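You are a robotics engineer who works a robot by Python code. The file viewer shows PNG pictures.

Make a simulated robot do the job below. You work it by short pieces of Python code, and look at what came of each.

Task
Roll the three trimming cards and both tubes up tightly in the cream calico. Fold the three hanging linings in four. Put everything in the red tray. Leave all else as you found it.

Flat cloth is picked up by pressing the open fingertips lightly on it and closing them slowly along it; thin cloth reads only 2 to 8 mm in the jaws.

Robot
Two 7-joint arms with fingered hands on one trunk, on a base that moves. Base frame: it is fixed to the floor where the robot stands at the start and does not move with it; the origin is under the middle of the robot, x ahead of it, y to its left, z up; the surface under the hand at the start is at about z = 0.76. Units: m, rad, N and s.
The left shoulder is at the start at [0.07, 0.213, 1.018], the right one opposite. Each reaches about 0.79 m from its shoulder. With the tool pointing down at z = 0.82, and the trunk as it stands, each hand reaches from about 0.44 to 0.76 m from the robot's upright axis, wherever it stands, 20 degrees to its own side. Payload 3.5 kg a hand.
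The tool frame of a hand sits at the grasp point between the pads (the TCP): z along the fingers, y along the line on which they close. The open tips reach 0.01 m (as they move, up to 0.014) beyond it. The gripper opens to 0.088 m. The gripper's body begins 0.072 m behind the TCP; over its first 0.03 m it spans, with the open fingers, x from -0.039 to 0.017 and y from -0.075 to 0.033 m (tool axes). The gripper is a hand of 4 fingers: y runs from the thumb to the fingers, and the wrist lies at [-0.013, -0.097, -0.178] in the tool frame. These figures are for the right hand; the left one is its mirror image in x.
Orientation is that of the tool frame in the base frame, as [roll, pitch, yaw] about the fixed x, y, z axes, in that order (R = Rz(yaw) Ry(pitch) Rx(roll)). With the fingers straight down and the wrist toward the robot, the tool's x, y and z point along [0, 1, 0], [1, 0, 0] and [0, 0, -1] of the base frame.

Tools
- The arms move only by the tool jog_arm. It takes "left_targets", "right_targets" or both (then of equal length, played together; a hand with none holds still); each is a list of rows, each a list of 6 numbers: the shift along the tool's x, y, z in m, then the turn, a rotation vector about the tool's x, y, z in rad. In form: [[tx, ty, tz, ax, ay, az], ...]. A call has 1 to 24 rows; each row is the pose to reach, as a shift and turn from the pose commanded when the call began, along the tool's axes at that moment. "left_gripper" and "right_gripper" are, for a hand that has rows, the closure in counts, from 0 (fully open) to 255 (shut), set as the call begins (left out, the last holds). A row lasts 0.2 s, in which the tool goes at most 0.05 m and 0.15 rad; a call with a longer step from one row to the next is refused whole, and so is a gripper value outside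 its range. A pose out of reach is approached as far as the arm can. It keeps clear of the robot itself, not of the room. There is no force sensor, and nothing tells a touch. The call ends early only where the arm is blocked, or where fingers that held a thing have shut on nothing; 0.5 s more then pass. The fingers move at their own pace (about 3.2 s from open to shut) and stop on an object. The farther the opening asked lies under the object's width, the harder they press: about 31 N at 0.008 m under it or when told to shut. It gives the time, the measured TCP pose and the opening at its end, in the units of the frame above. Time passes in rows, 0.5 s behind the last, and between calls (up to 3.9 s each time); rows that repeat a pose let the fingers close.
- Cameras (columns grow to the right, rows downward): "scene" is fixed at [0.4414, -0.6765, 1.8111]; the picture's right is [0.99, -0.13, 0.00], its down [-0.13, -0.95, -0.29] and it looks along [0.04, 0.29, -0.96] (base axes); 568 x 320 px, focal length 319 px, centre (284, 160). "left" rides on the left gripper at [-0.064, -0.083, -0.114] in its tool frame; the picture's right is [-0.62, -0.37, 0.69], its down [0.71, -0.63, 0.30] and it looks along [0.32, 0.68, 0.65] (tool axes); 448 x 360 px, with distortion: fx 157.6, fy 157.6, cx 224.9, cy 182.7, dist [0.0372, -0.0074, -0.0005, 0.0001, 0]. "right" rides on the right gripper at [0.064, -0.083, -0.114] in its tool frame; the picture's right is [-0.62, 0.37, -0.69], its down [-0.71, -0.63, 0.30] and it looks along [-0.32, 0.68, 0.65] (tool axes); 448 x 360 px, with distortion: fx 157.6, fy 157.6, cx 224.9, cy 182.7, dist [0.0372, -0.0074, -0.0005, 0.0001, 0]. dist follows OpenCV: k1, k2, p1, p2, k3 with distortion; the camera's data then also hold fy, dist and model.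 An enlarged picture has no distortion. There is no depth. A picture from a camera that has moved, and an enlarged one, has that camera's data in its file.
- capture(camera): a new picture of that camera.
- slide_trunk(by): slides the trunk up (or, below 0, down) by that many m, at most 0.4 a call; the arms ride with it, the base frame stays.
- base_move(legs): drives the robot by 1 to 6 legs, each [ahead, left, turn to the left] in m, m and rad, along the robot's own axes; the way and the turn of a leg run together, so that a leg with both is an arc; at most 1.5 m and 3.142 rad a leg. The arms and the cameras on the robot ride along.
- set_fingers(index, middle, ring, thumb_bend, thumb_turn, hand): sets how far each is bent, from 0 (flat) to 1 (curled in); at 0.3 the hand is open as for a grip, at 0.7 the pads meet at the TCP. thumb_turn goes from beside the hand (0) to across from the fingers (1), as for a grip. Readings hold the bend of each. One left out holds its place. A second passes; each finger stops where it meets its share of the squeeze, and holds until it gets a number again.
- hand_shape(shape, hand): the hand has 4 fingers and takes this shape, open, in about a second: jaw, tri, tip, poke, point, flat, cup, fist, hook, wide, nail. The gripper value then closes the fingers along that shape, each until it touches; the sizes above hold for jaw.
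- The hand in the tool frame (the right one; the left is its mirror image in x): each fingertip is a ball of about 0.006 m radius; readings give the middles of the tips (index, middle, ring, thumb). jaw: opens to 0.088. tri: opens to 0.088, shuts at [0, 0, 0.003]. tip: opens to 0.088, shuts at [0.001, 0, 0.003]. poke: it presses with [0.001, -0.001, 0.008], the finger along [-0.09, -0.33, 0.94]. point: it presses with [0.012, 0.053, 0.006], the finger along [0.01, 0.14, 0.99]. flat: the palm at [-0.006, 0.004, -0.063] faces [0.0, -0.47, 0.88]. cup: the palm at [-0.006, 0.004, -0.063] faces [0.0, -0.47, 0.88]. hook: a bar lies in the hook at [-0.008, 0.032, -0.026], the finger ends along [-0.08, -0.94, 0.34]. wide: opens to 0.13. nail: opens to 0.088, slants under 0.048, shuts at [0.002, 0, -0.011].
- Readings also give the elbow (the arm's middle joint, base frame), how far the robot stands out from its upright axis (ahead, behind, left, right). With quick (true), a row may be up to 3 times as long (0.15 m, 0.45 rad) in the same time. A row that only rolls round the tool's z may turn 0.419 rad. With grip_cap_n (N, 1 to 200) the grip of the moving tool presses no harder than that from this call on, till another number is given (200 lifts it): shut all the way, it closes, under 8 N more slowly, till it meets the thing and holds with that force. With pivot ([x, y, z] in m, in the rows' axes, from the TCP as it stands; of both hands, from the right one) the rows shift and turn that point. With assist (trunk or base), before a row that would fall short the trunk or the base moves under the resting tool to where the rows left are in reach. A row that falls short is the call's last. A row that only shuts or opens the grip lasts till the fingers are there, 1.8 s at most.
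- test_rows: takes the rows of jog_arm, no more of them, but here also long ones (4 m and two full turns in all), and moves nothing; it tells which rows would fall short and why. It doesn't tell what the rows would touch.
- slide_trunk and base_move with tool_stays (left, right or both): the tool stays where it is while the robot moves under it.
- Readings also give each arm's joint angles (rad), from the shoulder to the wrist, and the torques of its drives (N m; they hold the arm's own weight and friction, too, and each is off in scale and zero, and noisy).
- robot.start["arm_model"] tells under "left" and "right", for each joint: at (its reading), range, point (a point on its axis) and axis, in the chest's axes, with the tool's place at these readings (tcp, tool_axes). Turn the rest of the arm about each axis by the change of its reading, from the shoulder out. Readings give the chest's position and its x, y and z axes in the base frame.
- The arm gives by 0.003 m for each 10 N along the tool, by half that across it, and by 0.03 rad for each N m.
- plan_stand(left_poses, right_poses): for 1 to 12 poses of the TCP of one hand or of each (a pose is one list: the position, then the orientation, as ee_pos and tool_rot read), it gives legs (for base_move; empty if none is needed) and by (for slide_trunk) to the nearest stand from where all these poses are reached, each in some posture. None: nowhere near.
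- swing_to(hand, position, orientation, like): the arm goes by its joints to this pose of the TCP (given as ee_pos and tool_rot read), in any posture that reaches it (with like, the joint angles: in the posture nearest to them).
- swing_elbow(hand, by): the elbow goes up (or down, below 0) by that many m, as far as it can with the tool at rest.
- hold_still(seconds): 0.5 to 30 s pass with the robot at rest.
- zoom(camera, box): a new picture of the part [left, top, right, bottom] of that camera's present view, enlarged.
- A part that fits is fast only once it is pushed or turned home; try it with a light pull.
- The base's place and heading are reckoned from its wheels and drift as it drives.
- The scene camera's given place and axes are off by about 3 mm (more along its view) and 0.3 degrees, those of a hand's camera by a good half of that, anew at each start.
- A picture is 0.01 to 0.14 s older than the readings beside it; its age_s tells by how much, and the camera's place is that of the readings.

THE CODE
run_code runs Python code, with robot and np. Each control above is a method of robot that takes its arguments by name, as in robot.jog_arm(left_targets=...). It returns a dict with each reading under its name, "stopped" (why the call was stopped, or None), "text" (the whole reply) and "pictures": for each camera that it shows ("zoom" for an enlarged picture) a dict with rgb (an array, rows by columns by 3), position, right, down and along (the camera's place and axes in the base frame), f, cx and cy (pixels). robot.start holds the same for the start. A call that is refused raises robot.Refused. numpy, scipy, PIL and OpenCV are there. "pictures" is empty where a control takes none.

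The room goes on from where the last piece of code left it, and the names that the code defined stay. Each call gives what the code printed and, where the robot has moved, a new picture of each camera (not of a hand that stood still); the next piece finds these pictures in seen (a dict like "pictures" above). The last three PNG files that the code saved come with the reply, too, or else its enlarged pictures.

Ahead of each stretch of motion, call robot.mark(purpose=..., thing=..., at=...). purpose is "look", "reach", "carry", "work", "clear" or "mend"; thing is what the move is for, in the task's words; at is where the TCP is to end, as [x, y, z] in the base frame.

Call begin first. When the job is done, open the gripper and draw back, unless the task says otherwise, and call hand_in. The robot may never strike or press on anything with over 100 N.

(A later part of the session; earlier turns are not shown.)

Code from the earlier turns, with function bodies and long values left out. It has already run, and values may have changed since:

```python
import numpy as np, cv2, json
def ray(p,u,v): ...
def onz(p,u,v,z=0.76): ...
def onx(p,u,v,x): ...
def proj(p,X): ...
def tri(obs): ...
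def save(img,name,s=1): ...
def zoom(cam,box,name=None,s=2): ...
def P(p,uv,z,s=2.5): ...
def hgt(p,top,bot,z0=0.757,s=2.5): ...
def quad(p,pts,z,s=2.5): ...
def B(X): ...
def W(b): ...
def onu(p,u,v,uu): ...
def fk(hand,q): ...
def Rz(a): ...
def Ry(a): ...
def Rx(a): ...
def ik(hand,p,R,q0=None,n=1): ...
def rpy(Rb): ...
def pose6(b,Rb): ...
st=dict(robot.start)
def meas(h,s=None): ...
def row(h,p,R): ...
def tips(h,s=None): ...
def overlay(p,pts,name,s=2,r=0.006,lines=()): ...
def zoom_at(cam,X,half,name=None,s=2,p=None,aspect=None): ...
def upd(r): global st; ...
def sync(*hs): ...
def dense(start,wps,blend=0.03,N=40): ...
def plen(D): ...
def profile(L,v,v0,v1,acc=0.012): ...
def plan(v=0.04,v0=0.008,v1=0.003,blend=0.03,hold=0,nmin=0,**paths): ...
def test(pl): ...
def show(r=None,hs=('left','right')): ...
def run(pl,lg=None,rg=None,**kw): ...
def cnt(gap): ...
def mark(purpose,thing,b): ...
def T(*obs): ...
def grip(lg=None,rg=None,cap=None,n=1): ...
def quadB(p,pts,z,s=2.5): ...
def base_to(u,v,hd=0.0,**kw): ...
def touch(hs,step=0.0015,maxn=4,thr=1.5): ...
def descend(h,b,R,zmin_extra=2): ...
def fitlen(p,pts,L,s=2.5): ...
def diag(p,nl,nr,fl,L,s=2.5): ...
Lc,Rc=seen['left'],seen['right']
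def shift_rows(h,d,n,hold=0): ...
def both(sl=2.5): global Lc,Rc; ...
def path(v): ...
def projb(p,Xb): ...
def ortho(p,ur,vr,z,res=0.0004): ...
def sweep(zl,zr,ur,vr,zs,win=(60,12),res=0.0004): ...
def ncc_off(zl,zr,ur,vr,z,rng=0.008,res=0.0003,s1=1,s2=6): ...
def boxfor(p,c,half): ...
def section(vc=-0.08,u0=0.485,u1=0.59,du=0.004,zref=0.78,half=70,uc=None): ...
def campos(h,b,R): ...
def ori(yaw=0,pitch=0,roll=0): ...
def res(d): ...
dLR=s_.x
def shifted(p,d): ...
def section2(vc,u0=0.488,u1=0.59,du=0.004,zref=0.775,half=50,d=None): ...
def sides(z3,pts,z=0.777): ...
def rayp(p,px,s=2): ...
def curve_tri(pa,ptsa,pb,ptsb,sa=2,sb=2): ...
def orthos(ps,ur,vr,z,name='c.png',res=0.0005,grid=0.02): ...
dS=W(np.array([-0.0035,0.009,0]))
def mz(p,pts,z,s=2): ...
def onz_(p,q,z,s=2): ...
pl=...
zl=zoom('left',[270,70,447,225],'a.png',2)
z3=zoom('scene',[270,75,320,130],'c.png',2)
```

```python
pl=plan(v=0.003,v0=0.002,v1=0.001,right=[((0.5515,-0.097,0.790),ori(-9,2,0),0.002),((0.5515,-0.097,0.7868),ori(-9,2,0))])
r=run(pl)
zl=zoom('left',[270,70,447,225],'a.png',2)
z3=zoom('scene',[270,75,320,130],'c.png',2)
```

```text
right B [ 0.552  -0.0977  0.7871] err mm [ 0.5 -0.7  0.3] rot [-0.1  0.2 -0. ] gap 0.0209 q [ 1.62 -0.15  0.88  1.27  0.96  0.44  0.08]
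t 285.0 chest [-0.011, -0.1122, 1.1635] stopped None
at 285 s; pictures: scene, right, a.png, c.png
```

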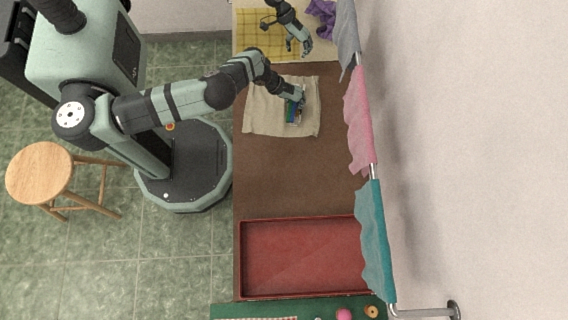

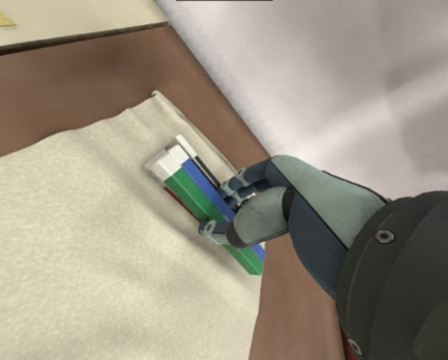

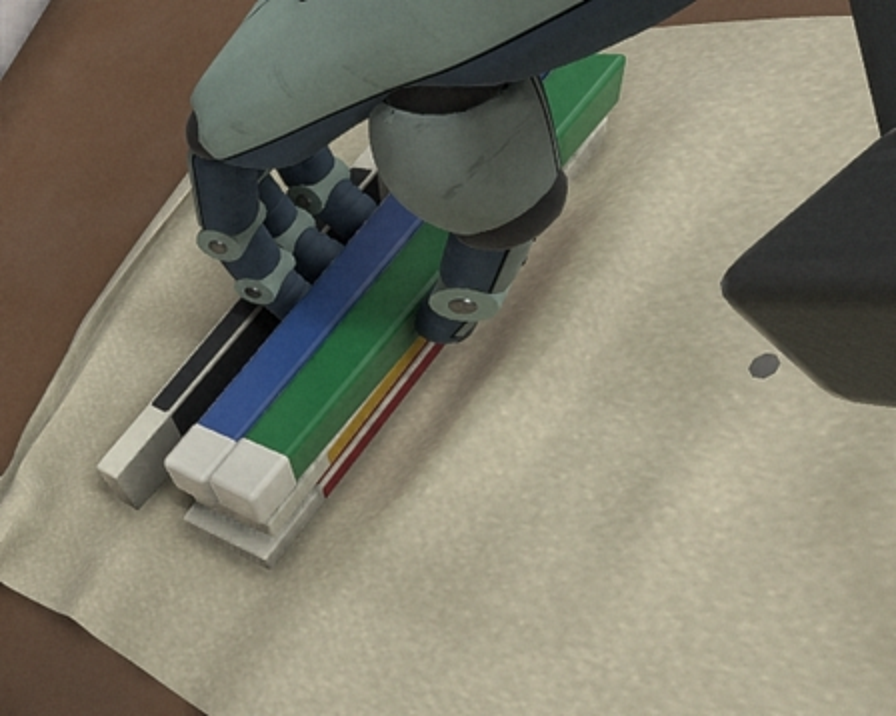

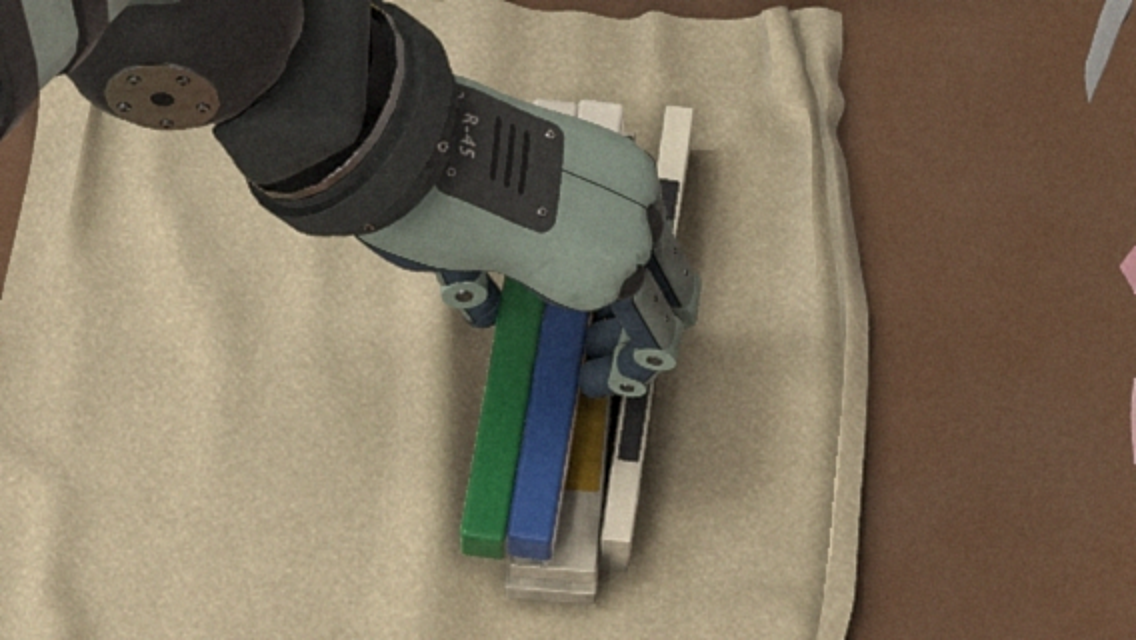

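```python
mark('mend','both tubes',(0.5565,-0.098,0.793))
pl=plan(v=0.005,v0=0.003,v1=0.002,right=[((0.5515,-0.097,0.797),ori(-8.5,6,0),0.004),((0.5565,-0.098,0.797),ori(-4.5,13,0))])
r=run(pl)
zl=zoom('left',[270,70,447,225],'a.png',2); zr=zoom('right',[110,130,280,300],'b.png',2)
z3=zoom('scene',[270,75,320,130],'c.png',2)
```

```text
right B [ 0.5563 -0.0985  0.7962] err mm [-0.2 -0.5 -0.8] rot [ 0.1  0.2 -0.2] gap 0.0206 q [ 1.64 -0.16  0.81  1.4   0.93  0.68  0.15]
t 288.6 chest [-0.0108, -0.1121, 1.1635] stopped None
at 289 s; pictures: scene, right, a.png, b.png, c.png
```

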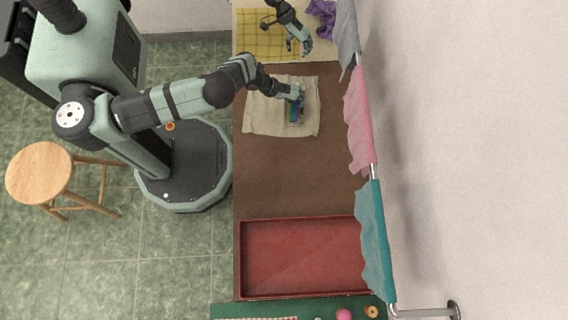

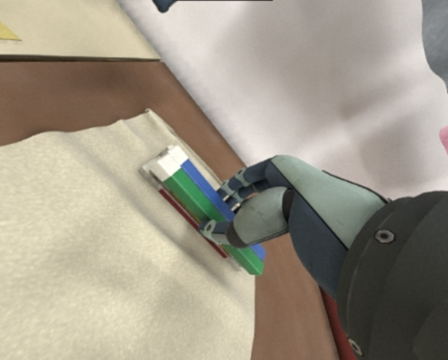

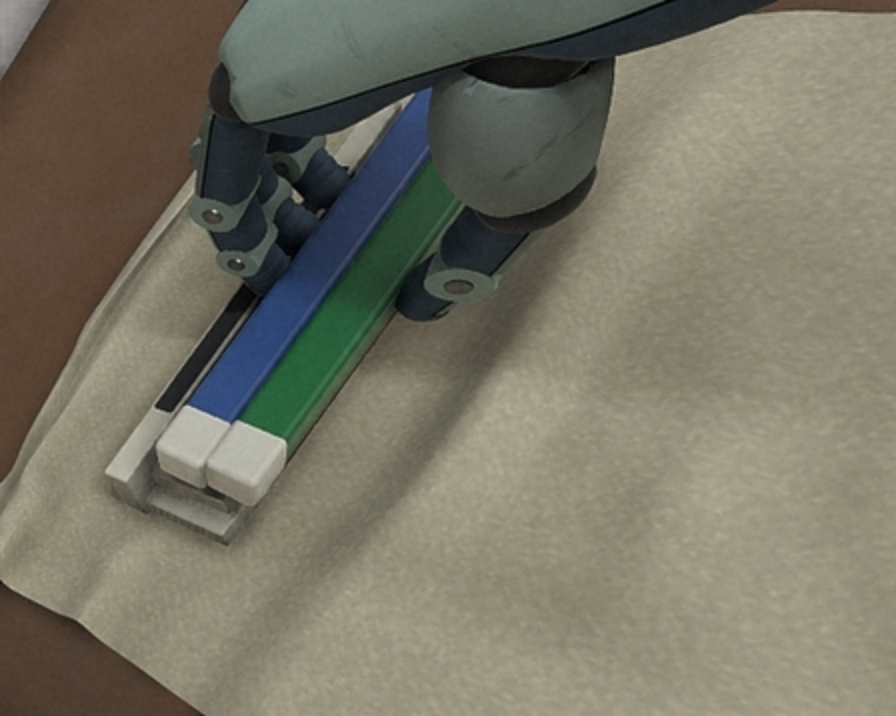

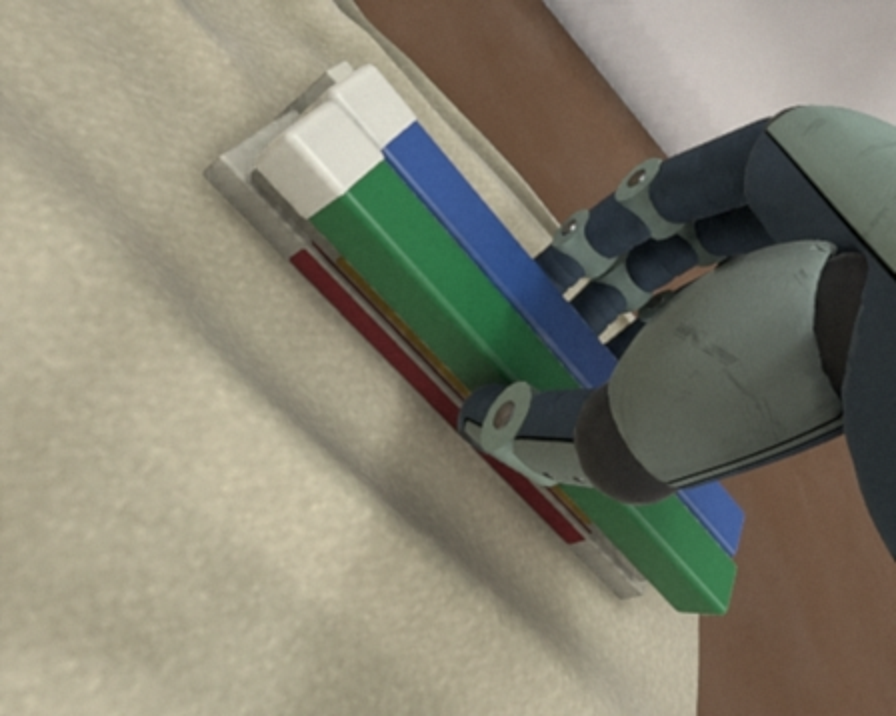

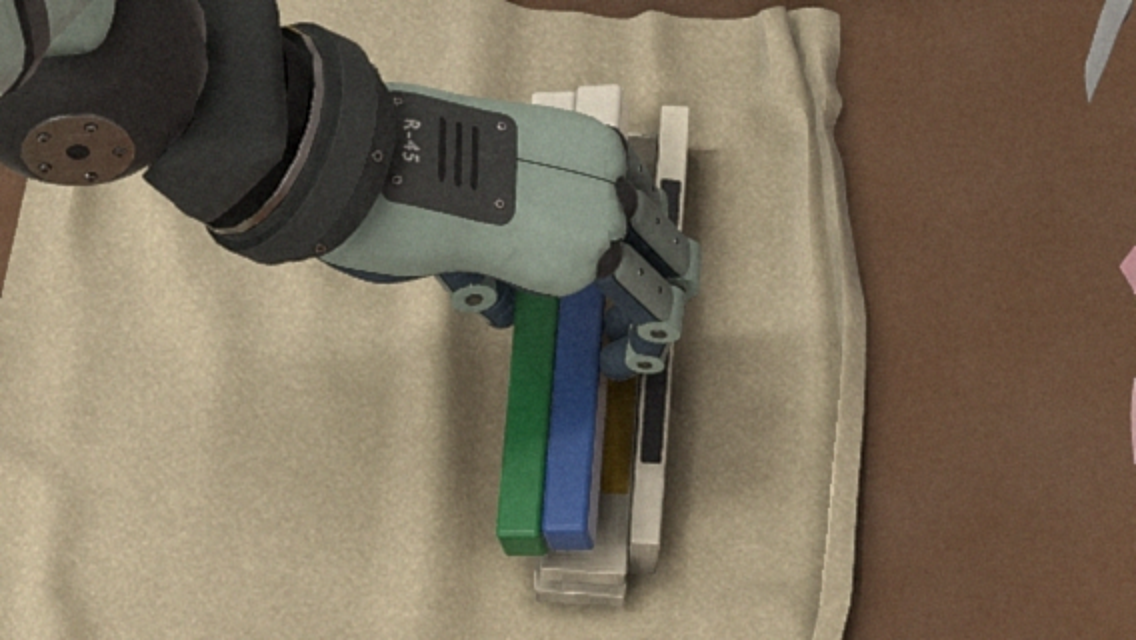

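```python
pl=plan(v=0.005,v0=0.003,v1=0.002,right=[((0.5655,-0.10,0.7955),ori(-3.5,13,0),0.003),((0.5655,-0.10,0.793),ori(-3.5,13,0))])
r=run(pl)
zl=zoom('left',[270,130,370,225],'a.png',2); zr=zoom('right',[110,130,280,300],'b.png',2)
z3=zoom('scene',[270,75,320,130],'c.png',2)
```

```text
right B [ 0.5654 -0.1001  0.7924] err mm [-0.1 -0.1 -0.6] rot [-0.1  0.1 -0. ] gap 0.0207 q [ 1.64 -0.16  0.78  1.37  0.87  0.66  0.1 ]
t 292.6 chest [-0.0108, -0.1121, 1.1635] stopped None
at 294 s; pictures: scene, right, a.png, b.png, c.png
```

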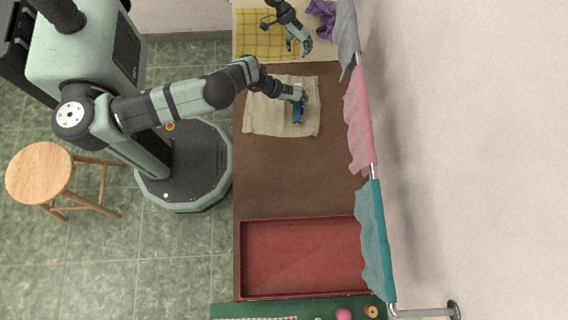

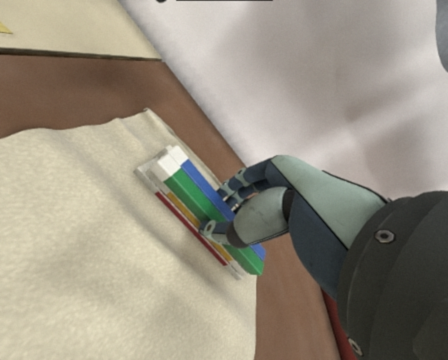

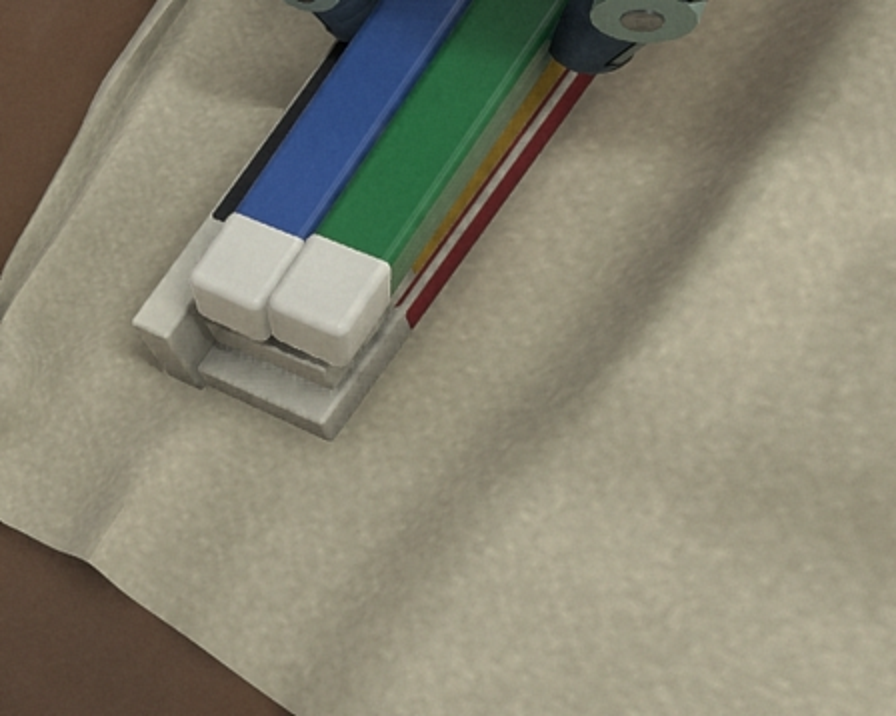

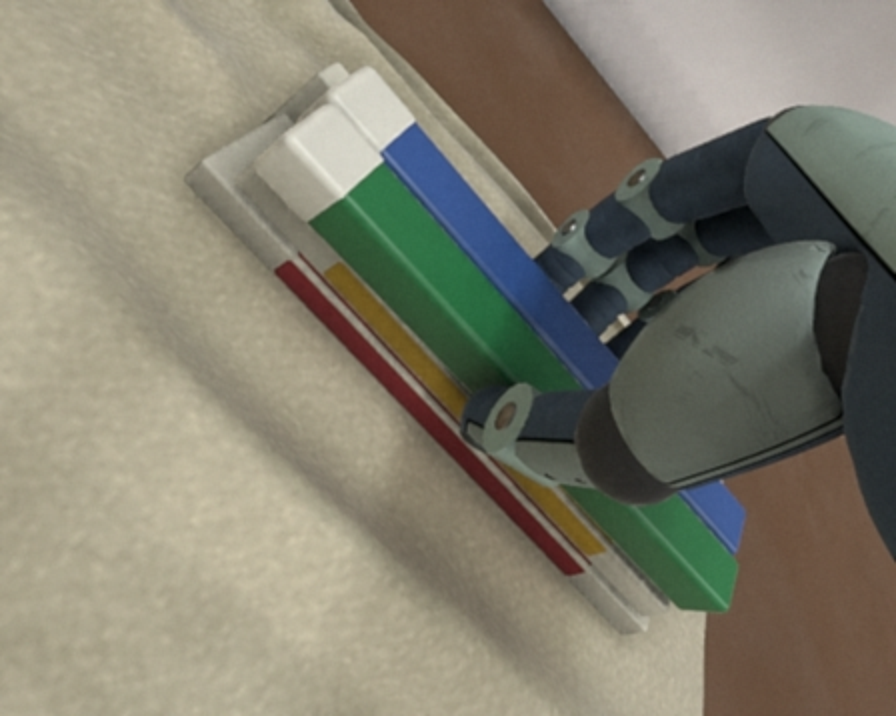

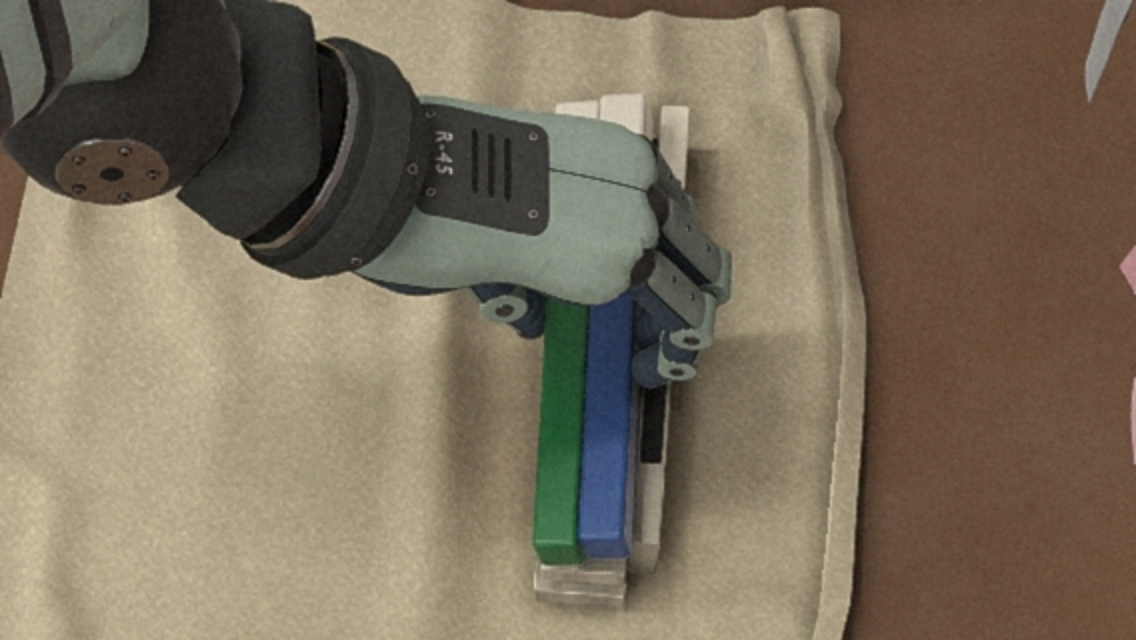

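```python
mark('carry','both tubes',(0.5665,-0.10,0.791))
pl=plan(v=0.002,v0=0.002,v1=0.001,right=[((0.5665,-0.10,0.7908),ori(-4.2,10,0))])
r=run(pl)
mark('clear','both tubes',(0.567,-0.10,0.83))
pl=plan(v=0.012,v0=0.0005,v1=0.006,right=[((0.5665,-0.10,0.7915),ori(-4.2,10,0),0.0005),((0.567,-0.10,0.83),ori(-4.2,6,0))])
pl={'right':[pl['right'][0]]*2+list(pl['right'])}
r=run(pl,rg=cnt(0.036))
zl=zoom('left',[270,90,400,225],'a.png',2); zr=zoom('right',[110,130,280,300],'b.png',2)
z3=zoom('scene',[232,55,332,145],'c.png',2)
```

```text
right B [ 0.5663 -0.1006  0.7904] err mm [-0.2 -0.6 -0.4] rot [ 0.2 -0.   0.2] gap 0.0207 q [ 1.64 -0.15  0.8   1.34  0.86  0.59  0.07]
t 295.7 chest [-0.0107, -0.1123, 1.1635] stopped None
right B [ 0.5671 -0.1004  0.8295] err mm [ 0.1 -0.4 -0.5] rot [-0.1 -0.3  0.1] gap 0.0359 q [ 1.74 -0.11  0.86  1.39  0.92  0.47  0.06]
t 297.4 chest [-0.0109, -0.1122, 1.1634] stopped None
at 297 s; pictures: scene, right, a.png, b.png, c.png
```

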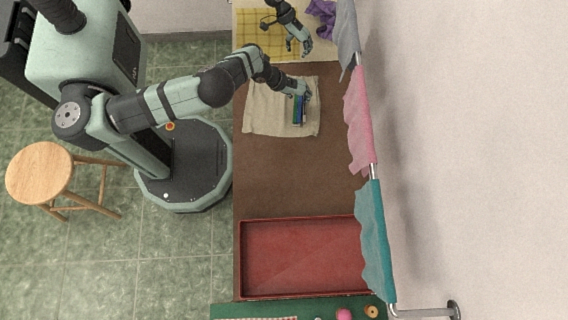

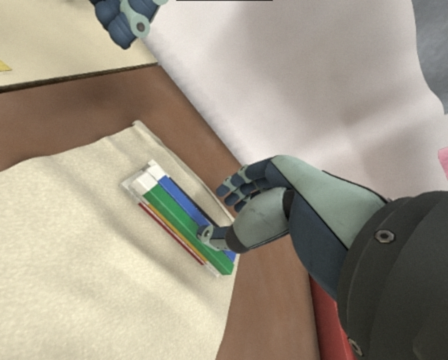

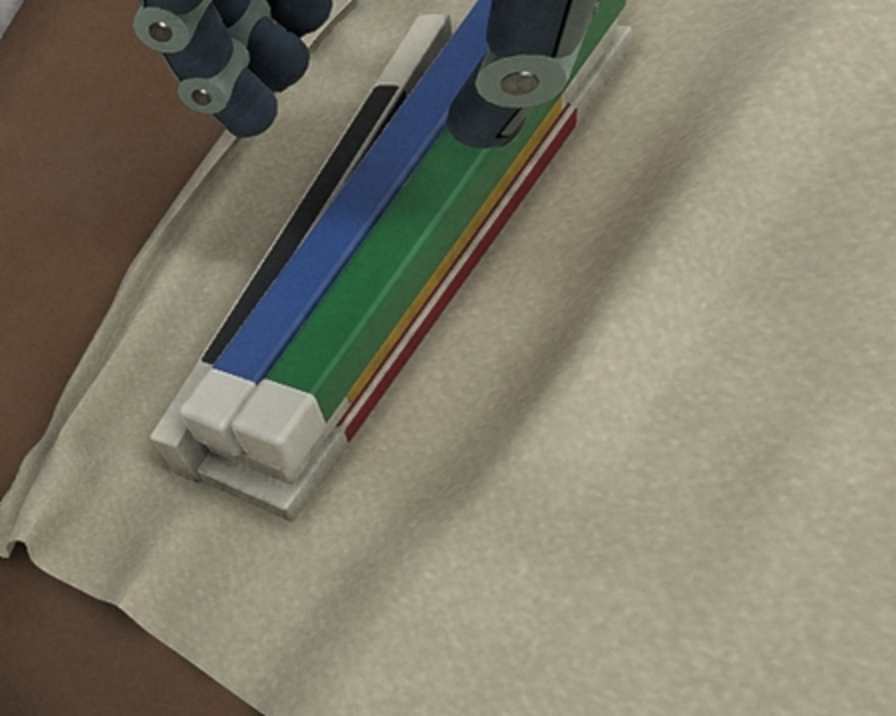

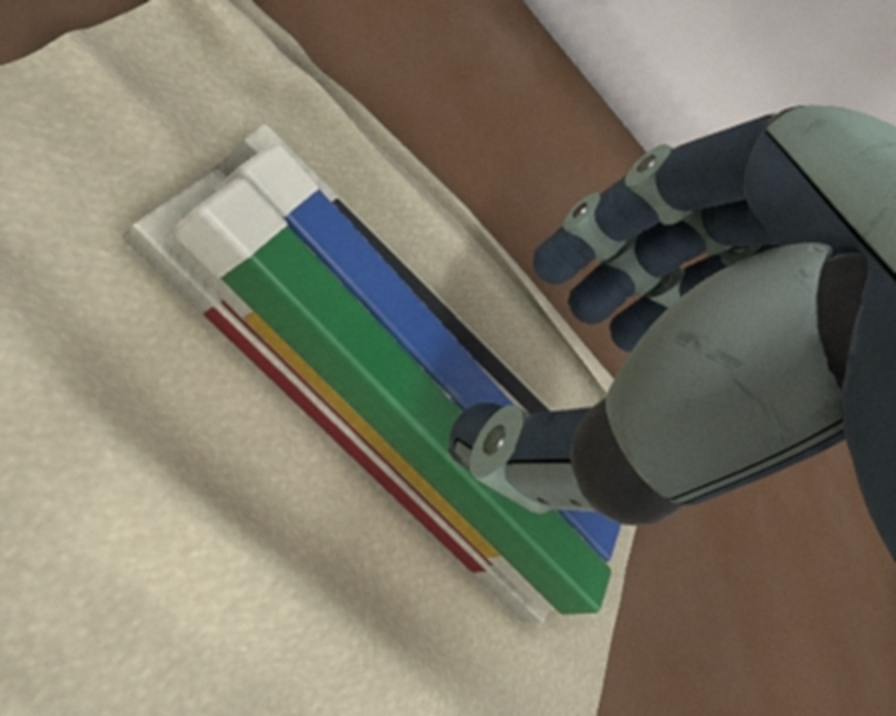

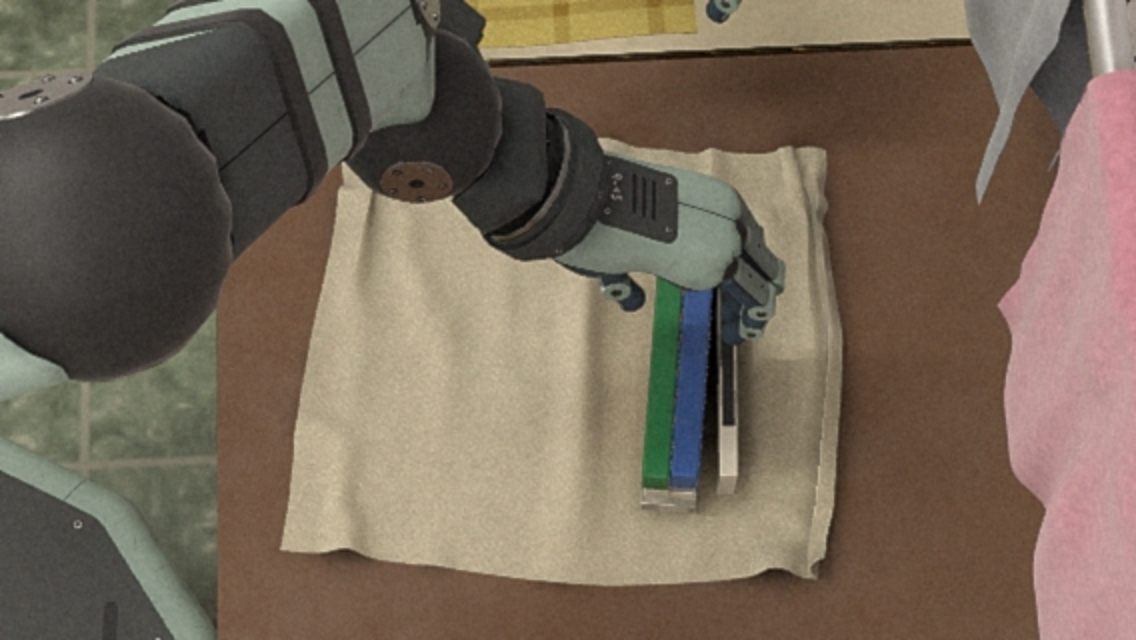

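```python
print('R near',mz(zr,[(133,230),(546,617)],0.768))
mark('reach','trimming cards',(0.570,-0.099,0.7695))
pl=plan(v=0.016,v0=0.008,v1=0.003,right=[((0.573,-0.099,0.805),ori(-4,2,0),0.01),((0.573,-0.099,0.7695),ori(-4,2,0))])
r=run(pl,rg=cnt(0.056))
pl=plan(v=0.001,v0=0.001,v1=0.001,hold=3,right=[((0.5695,-0.099,0.7695),ori(-4,2,0))])
r=run(pl,rg=cnt(0.02),grip_cap_n=8)
print(np.array([B(t) for t in tips('right')]).round(4))
zl=zoom('left',[270,90,400,225],'a.png',2); zr=zoom('right',[110,130,280,300],'b.png',2)
z3=zoom('scene',[232,55,332,145],'c.png',2)
```

```text
R near [[0.5644, -0.0234, 0.768], [0.5452, -0.1792, 0.768]]
right B [ 0.5727 -0.0985  0.7695] err mm [-0.3  0.5  0. ] rot [-0.1  0.   0.2] gap 0.0536 q [ 1.59 -0.16  0.78  1.18  0.79  0.39 -0.06]
t 298.8 chest [-0.0107, -0.1122, 1.1635] stopped None
right B [ 0.5699 -0.0995  0.7692] err mm [ 0.4 -0.5 -0.3] rot [-0.1 -0.1  0.2] gap 0.0318 q [ 1.6  -0.15  0.78  1.2   0.79  0.4  -0.05]
t 305.2 chest [-0.011, -0.112, 1.1635] stopped None
[[ 0.5918 -0.0956  0.7672]
 [ 0.5914 -0.1096  0.7676]
 [ 0.5896 -0.1239  0.7693]
 [ 0.5467 -0.0986  0.7662]]
at 306 s; pictures: scene, right, a.png, b.png, c.png
```

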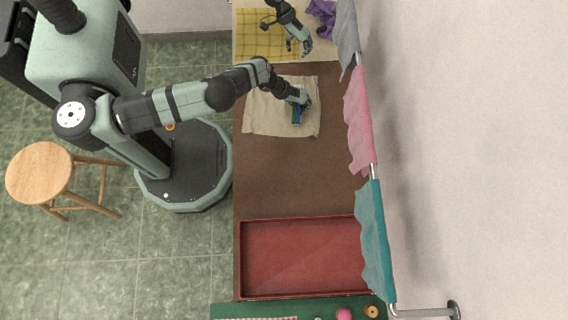

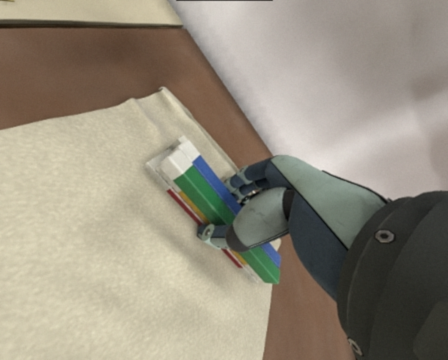

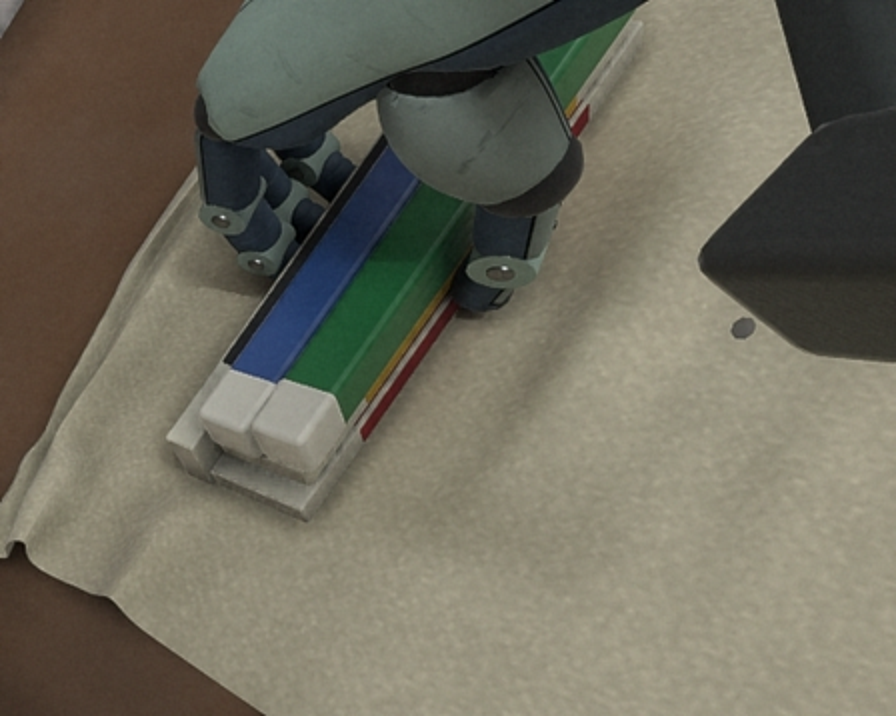

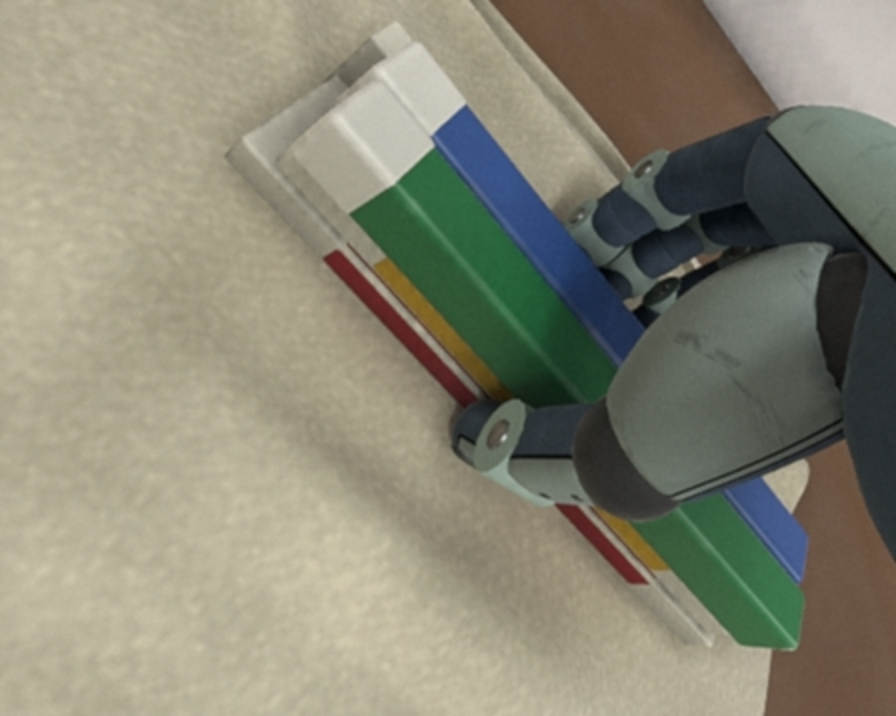

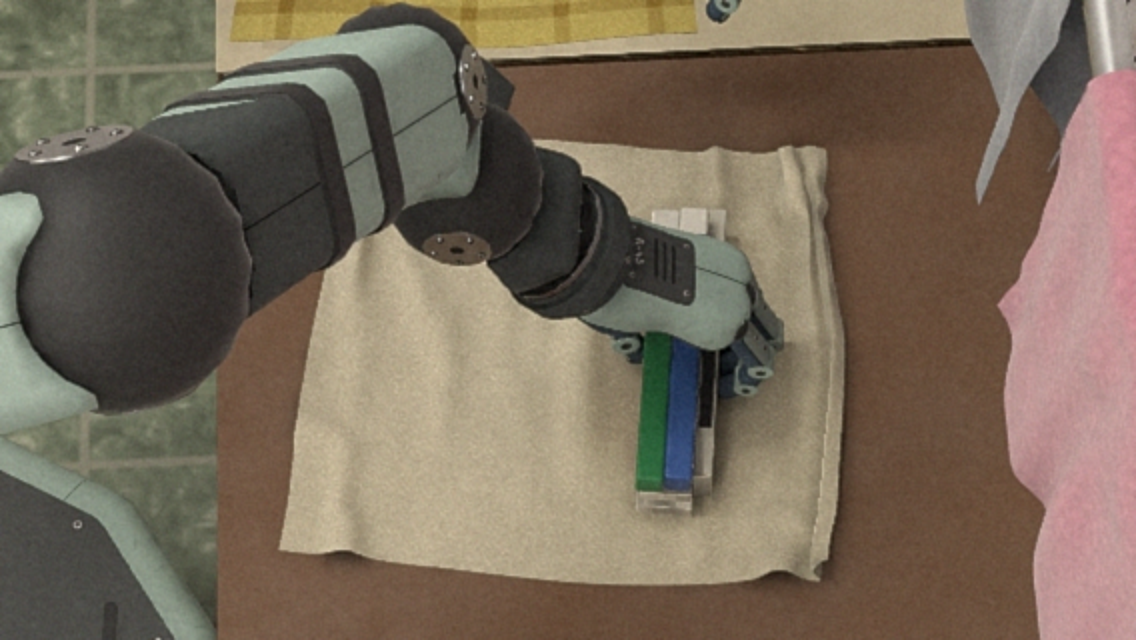

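```python
mark('carry','trimming cards and tubes',(0.5415,-0.097,0.7695))
pl=plan(v=0.007,v0=0.002,v1=0.002,right=[((0.568,-0.099,0.773),ori(-4,2,0),0.002),((0.545,-0.097,0.773),ori(-5,2,0),0.002),((0.5415,-0.097,0.7693),ori(-5,2,0))],
   left=[((0.625,0.0,0.84),ori(-25,0,-10))])
r=test(pl); print(r['text'][:60]); r=run(pl)
both(); zr=zoom('right',[110,70,290,300],'b.png',2); zl=zoom('left',[220,100,447,300],'a.png',2)
z3=zoom('scene',[232,55,332,145])
orthos([shifted(z3,dS),shifted(zl,dLR)],(0.36,0.67),(-0.24,0.04),0.763,res=0.0004,grid=0.02)
```

```text
13 rows: every row is in reach
every row is in reach
left fingertips at the last pose, as n
right B [ 0.5412 -0.0974  0.7694] err mm [-0.3 -0.4  0.1] rot [-0.1  0.1  0.2] gap 0.0315 q [ 1.6  -0.14  0.83  1.31  0.88  0.48  0.04]
left B [0.6252 0.     0.8401] err mm [0.2 0.  0.1] rot [ 0.1 -0.4  0.1] gap 0.0372 q [ 1.74  0.37  0.72  1.25  0.21 -0.12 -0.84]
t 309.7 chest [-0.011, -0.1129, 1.1662] stopped None
at 312 s; pictures: scene, right, left, b.png, a.png, c.png
```

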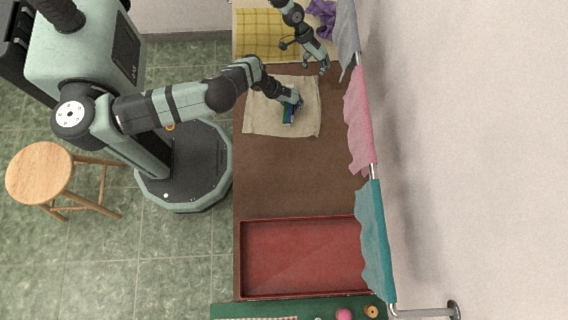

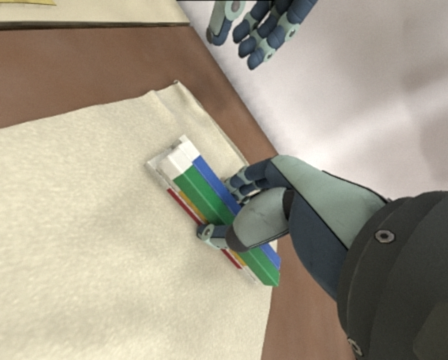

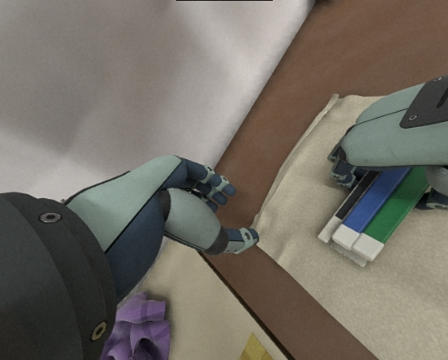

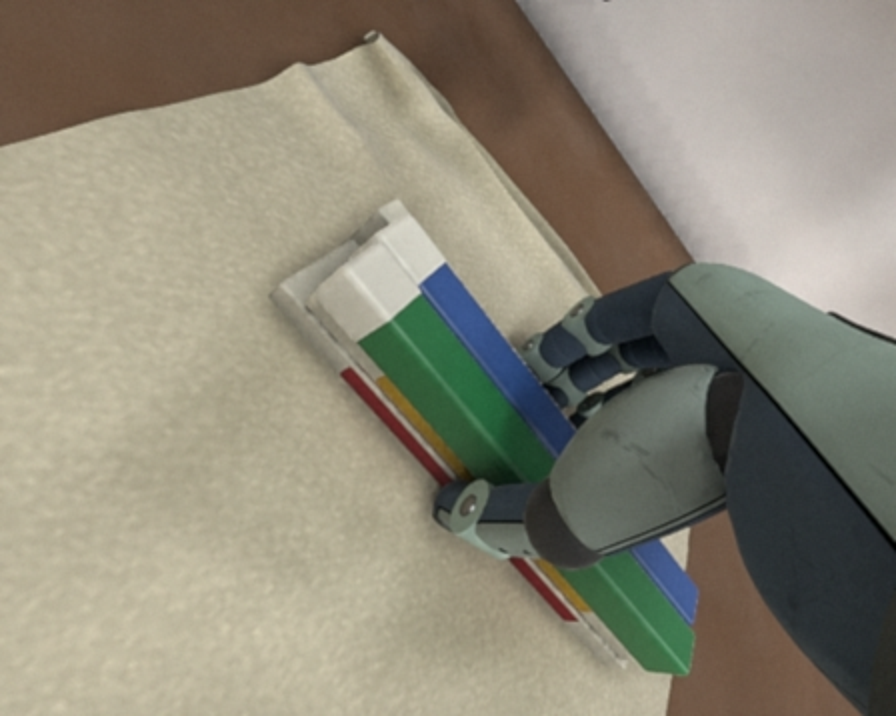

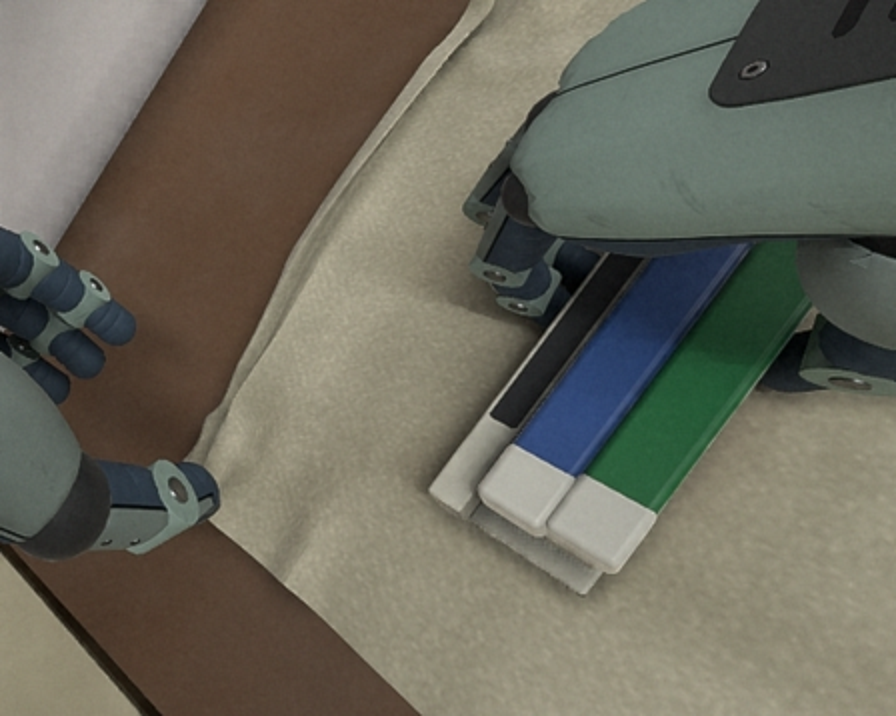

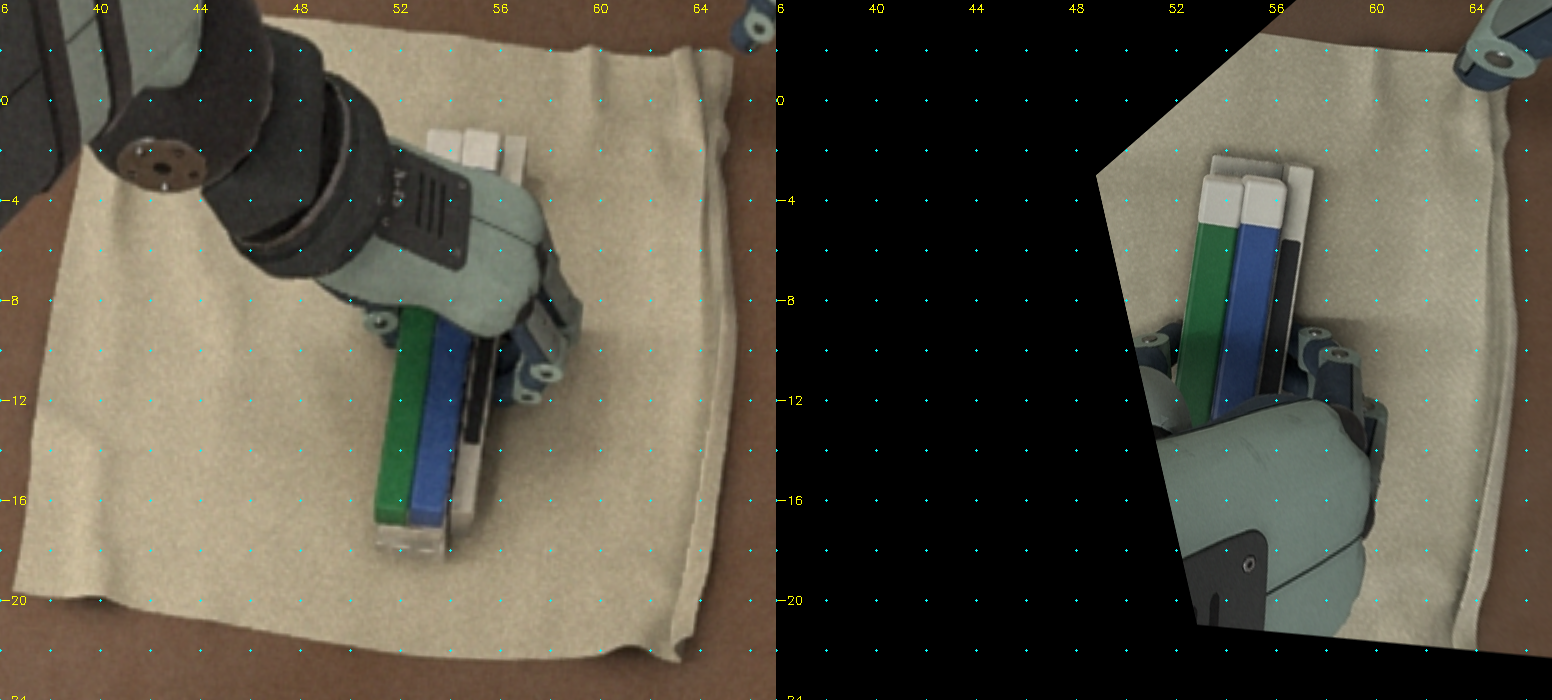

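```python
mark('reach','cream calico',(0.643,-0.003,0.7695))
pl=plan(v=0.018,v0=0.006,v1=0.003,left=[((0.643,-0.003,0.80),ori(-26,0,-2),0.012),((0.643,-0.003,0.7695),ori(-26,0,0))])
r=test(pl); print(r['text'][:60]); r=run(pl,lg=cnt(0.03))
r=grip(lg=255,cap=7,n=2)
both(); zl=zoom('left',[190,140,340,270],'a.png',2); zr=zoom('right',[130,40,240,140],'b.png',2)
```

```text
6 rows: every row is in reach
every row is in reach
left fingertips at the last pose, as n
left B [ 0.644  -0.0033  0.77  ] err mm [ 1.  -0.3  0.5] rot [ 0.1 -0.4  0.1] gap 0.0303 q [ 1.57  0.2   0.65  1.02  0.19 -0.03 -0.88]
t 313.2 chest [-0.0107, -0.1131, 1.1662] stopped None
left B [ 0.6438 -0.0032  0.7701] err mm [ 0.8 -0.2  0.6] rot [ 0.1 -0.4  0.1] gap 0.0 q [ 1.57  0.2   0.65  1.02  0.19 -0.03 -0.88]
t 315.4 chest [-0.0109, -0.1132, 1.1661] stopped None
  tips [[-0.0067, 0.0011, 0.0028], [0.0103, 0.0003, 0.004], [0.0231, -0.0004, -0.0001], [0.0004, -0.002, 0.0023]] [0.7, 0.71, 0.72, 0.7, 1.0]
at 317 s; pictures: scene, left, a.png, b.png
```

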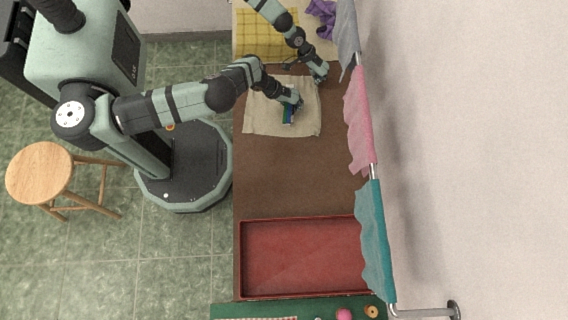

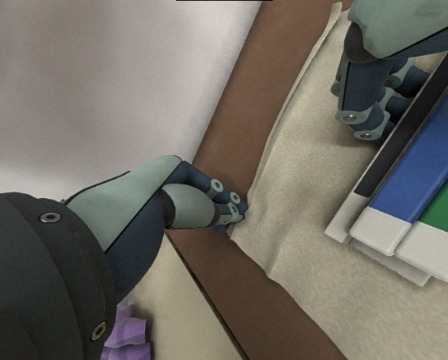

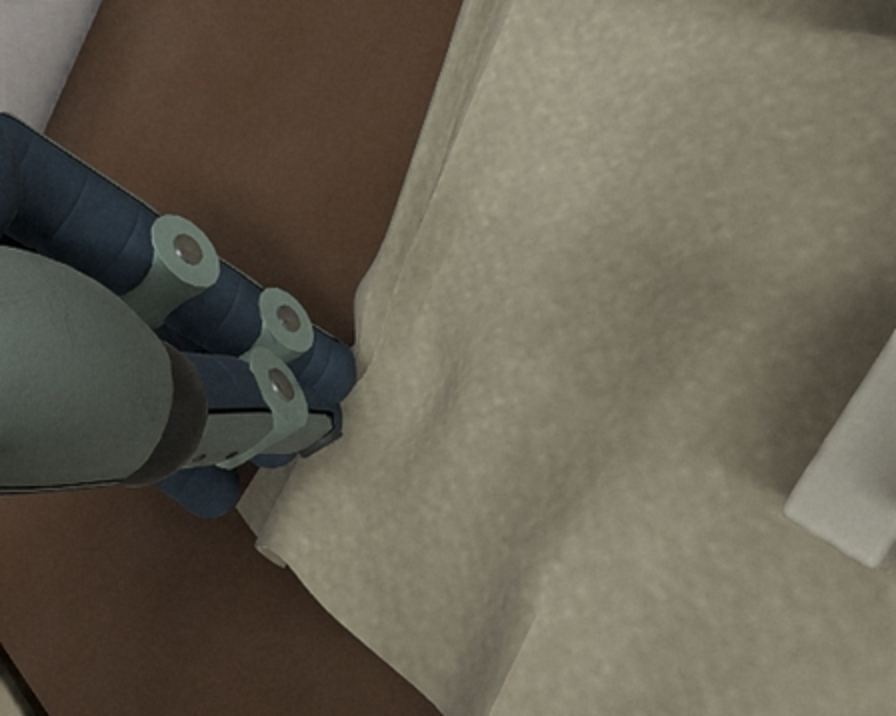

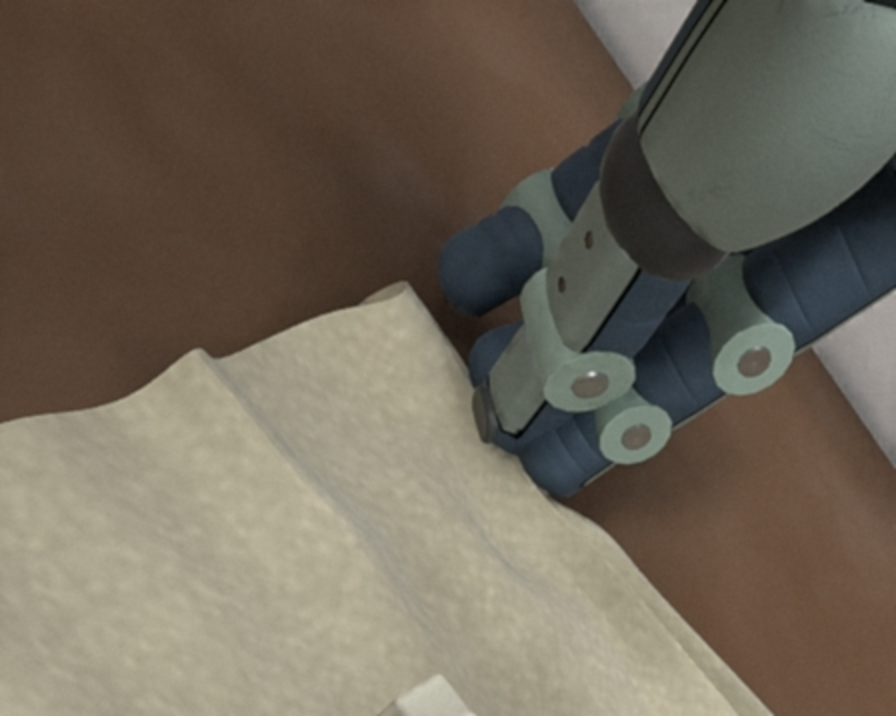

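```python
both()
z3=zoom('scene',[232,55,332,145],'c.png',2)
print(meas('left'),meas('right'))
print(st.keys())
```

```text
(array([ 0.6412, -0.0582,  0.7701]), array([[ 0.5122,  0.8588,  0.0074],
       [ 0.8588, -0.5123,  0.0014],
       [ 0.005 ,  0.0056, -1.    ]])) (array([ 0.5308, -0.1434,  0.7693]), array([[ 0.169 ,  0.9851,  0.0328],
       [ 0.9856, -0.1688, -0.0076],
       [-0.002 ,  0.0336, -0.9994]]))
dict_keys(['stopped', 'text', 'time_s', 'left_ee_pos', 'left_tool_rot', 'left_finger_gap', 'left_shape', 'left_bend', 'left_fingertips', 'left_joint angles', 'left_joint torques', 'left_elbow', 'right_ee_pos', 'right_tool_rot', 'right_finger_gap', 'right_shape', 'right_bend', 'right_fingertips', 'right_joint angles', 'right_joint torques', 'right_elbow', 'trunk travel left (down, up)', 'robot x, y, heading', 'stands out', 'chest position', 'chest axes', 'pictures', 'arm_model', "left joints allow a turn about the tool's z of", "right joints allow a turn about the tool's z of", 'stopped in row 1 (right hand)', 'stopped in row 4 (left hand)', 'stopped in row 4 (right hand)'])
at 320 s; pictures: a.png, b.png, c.png
```

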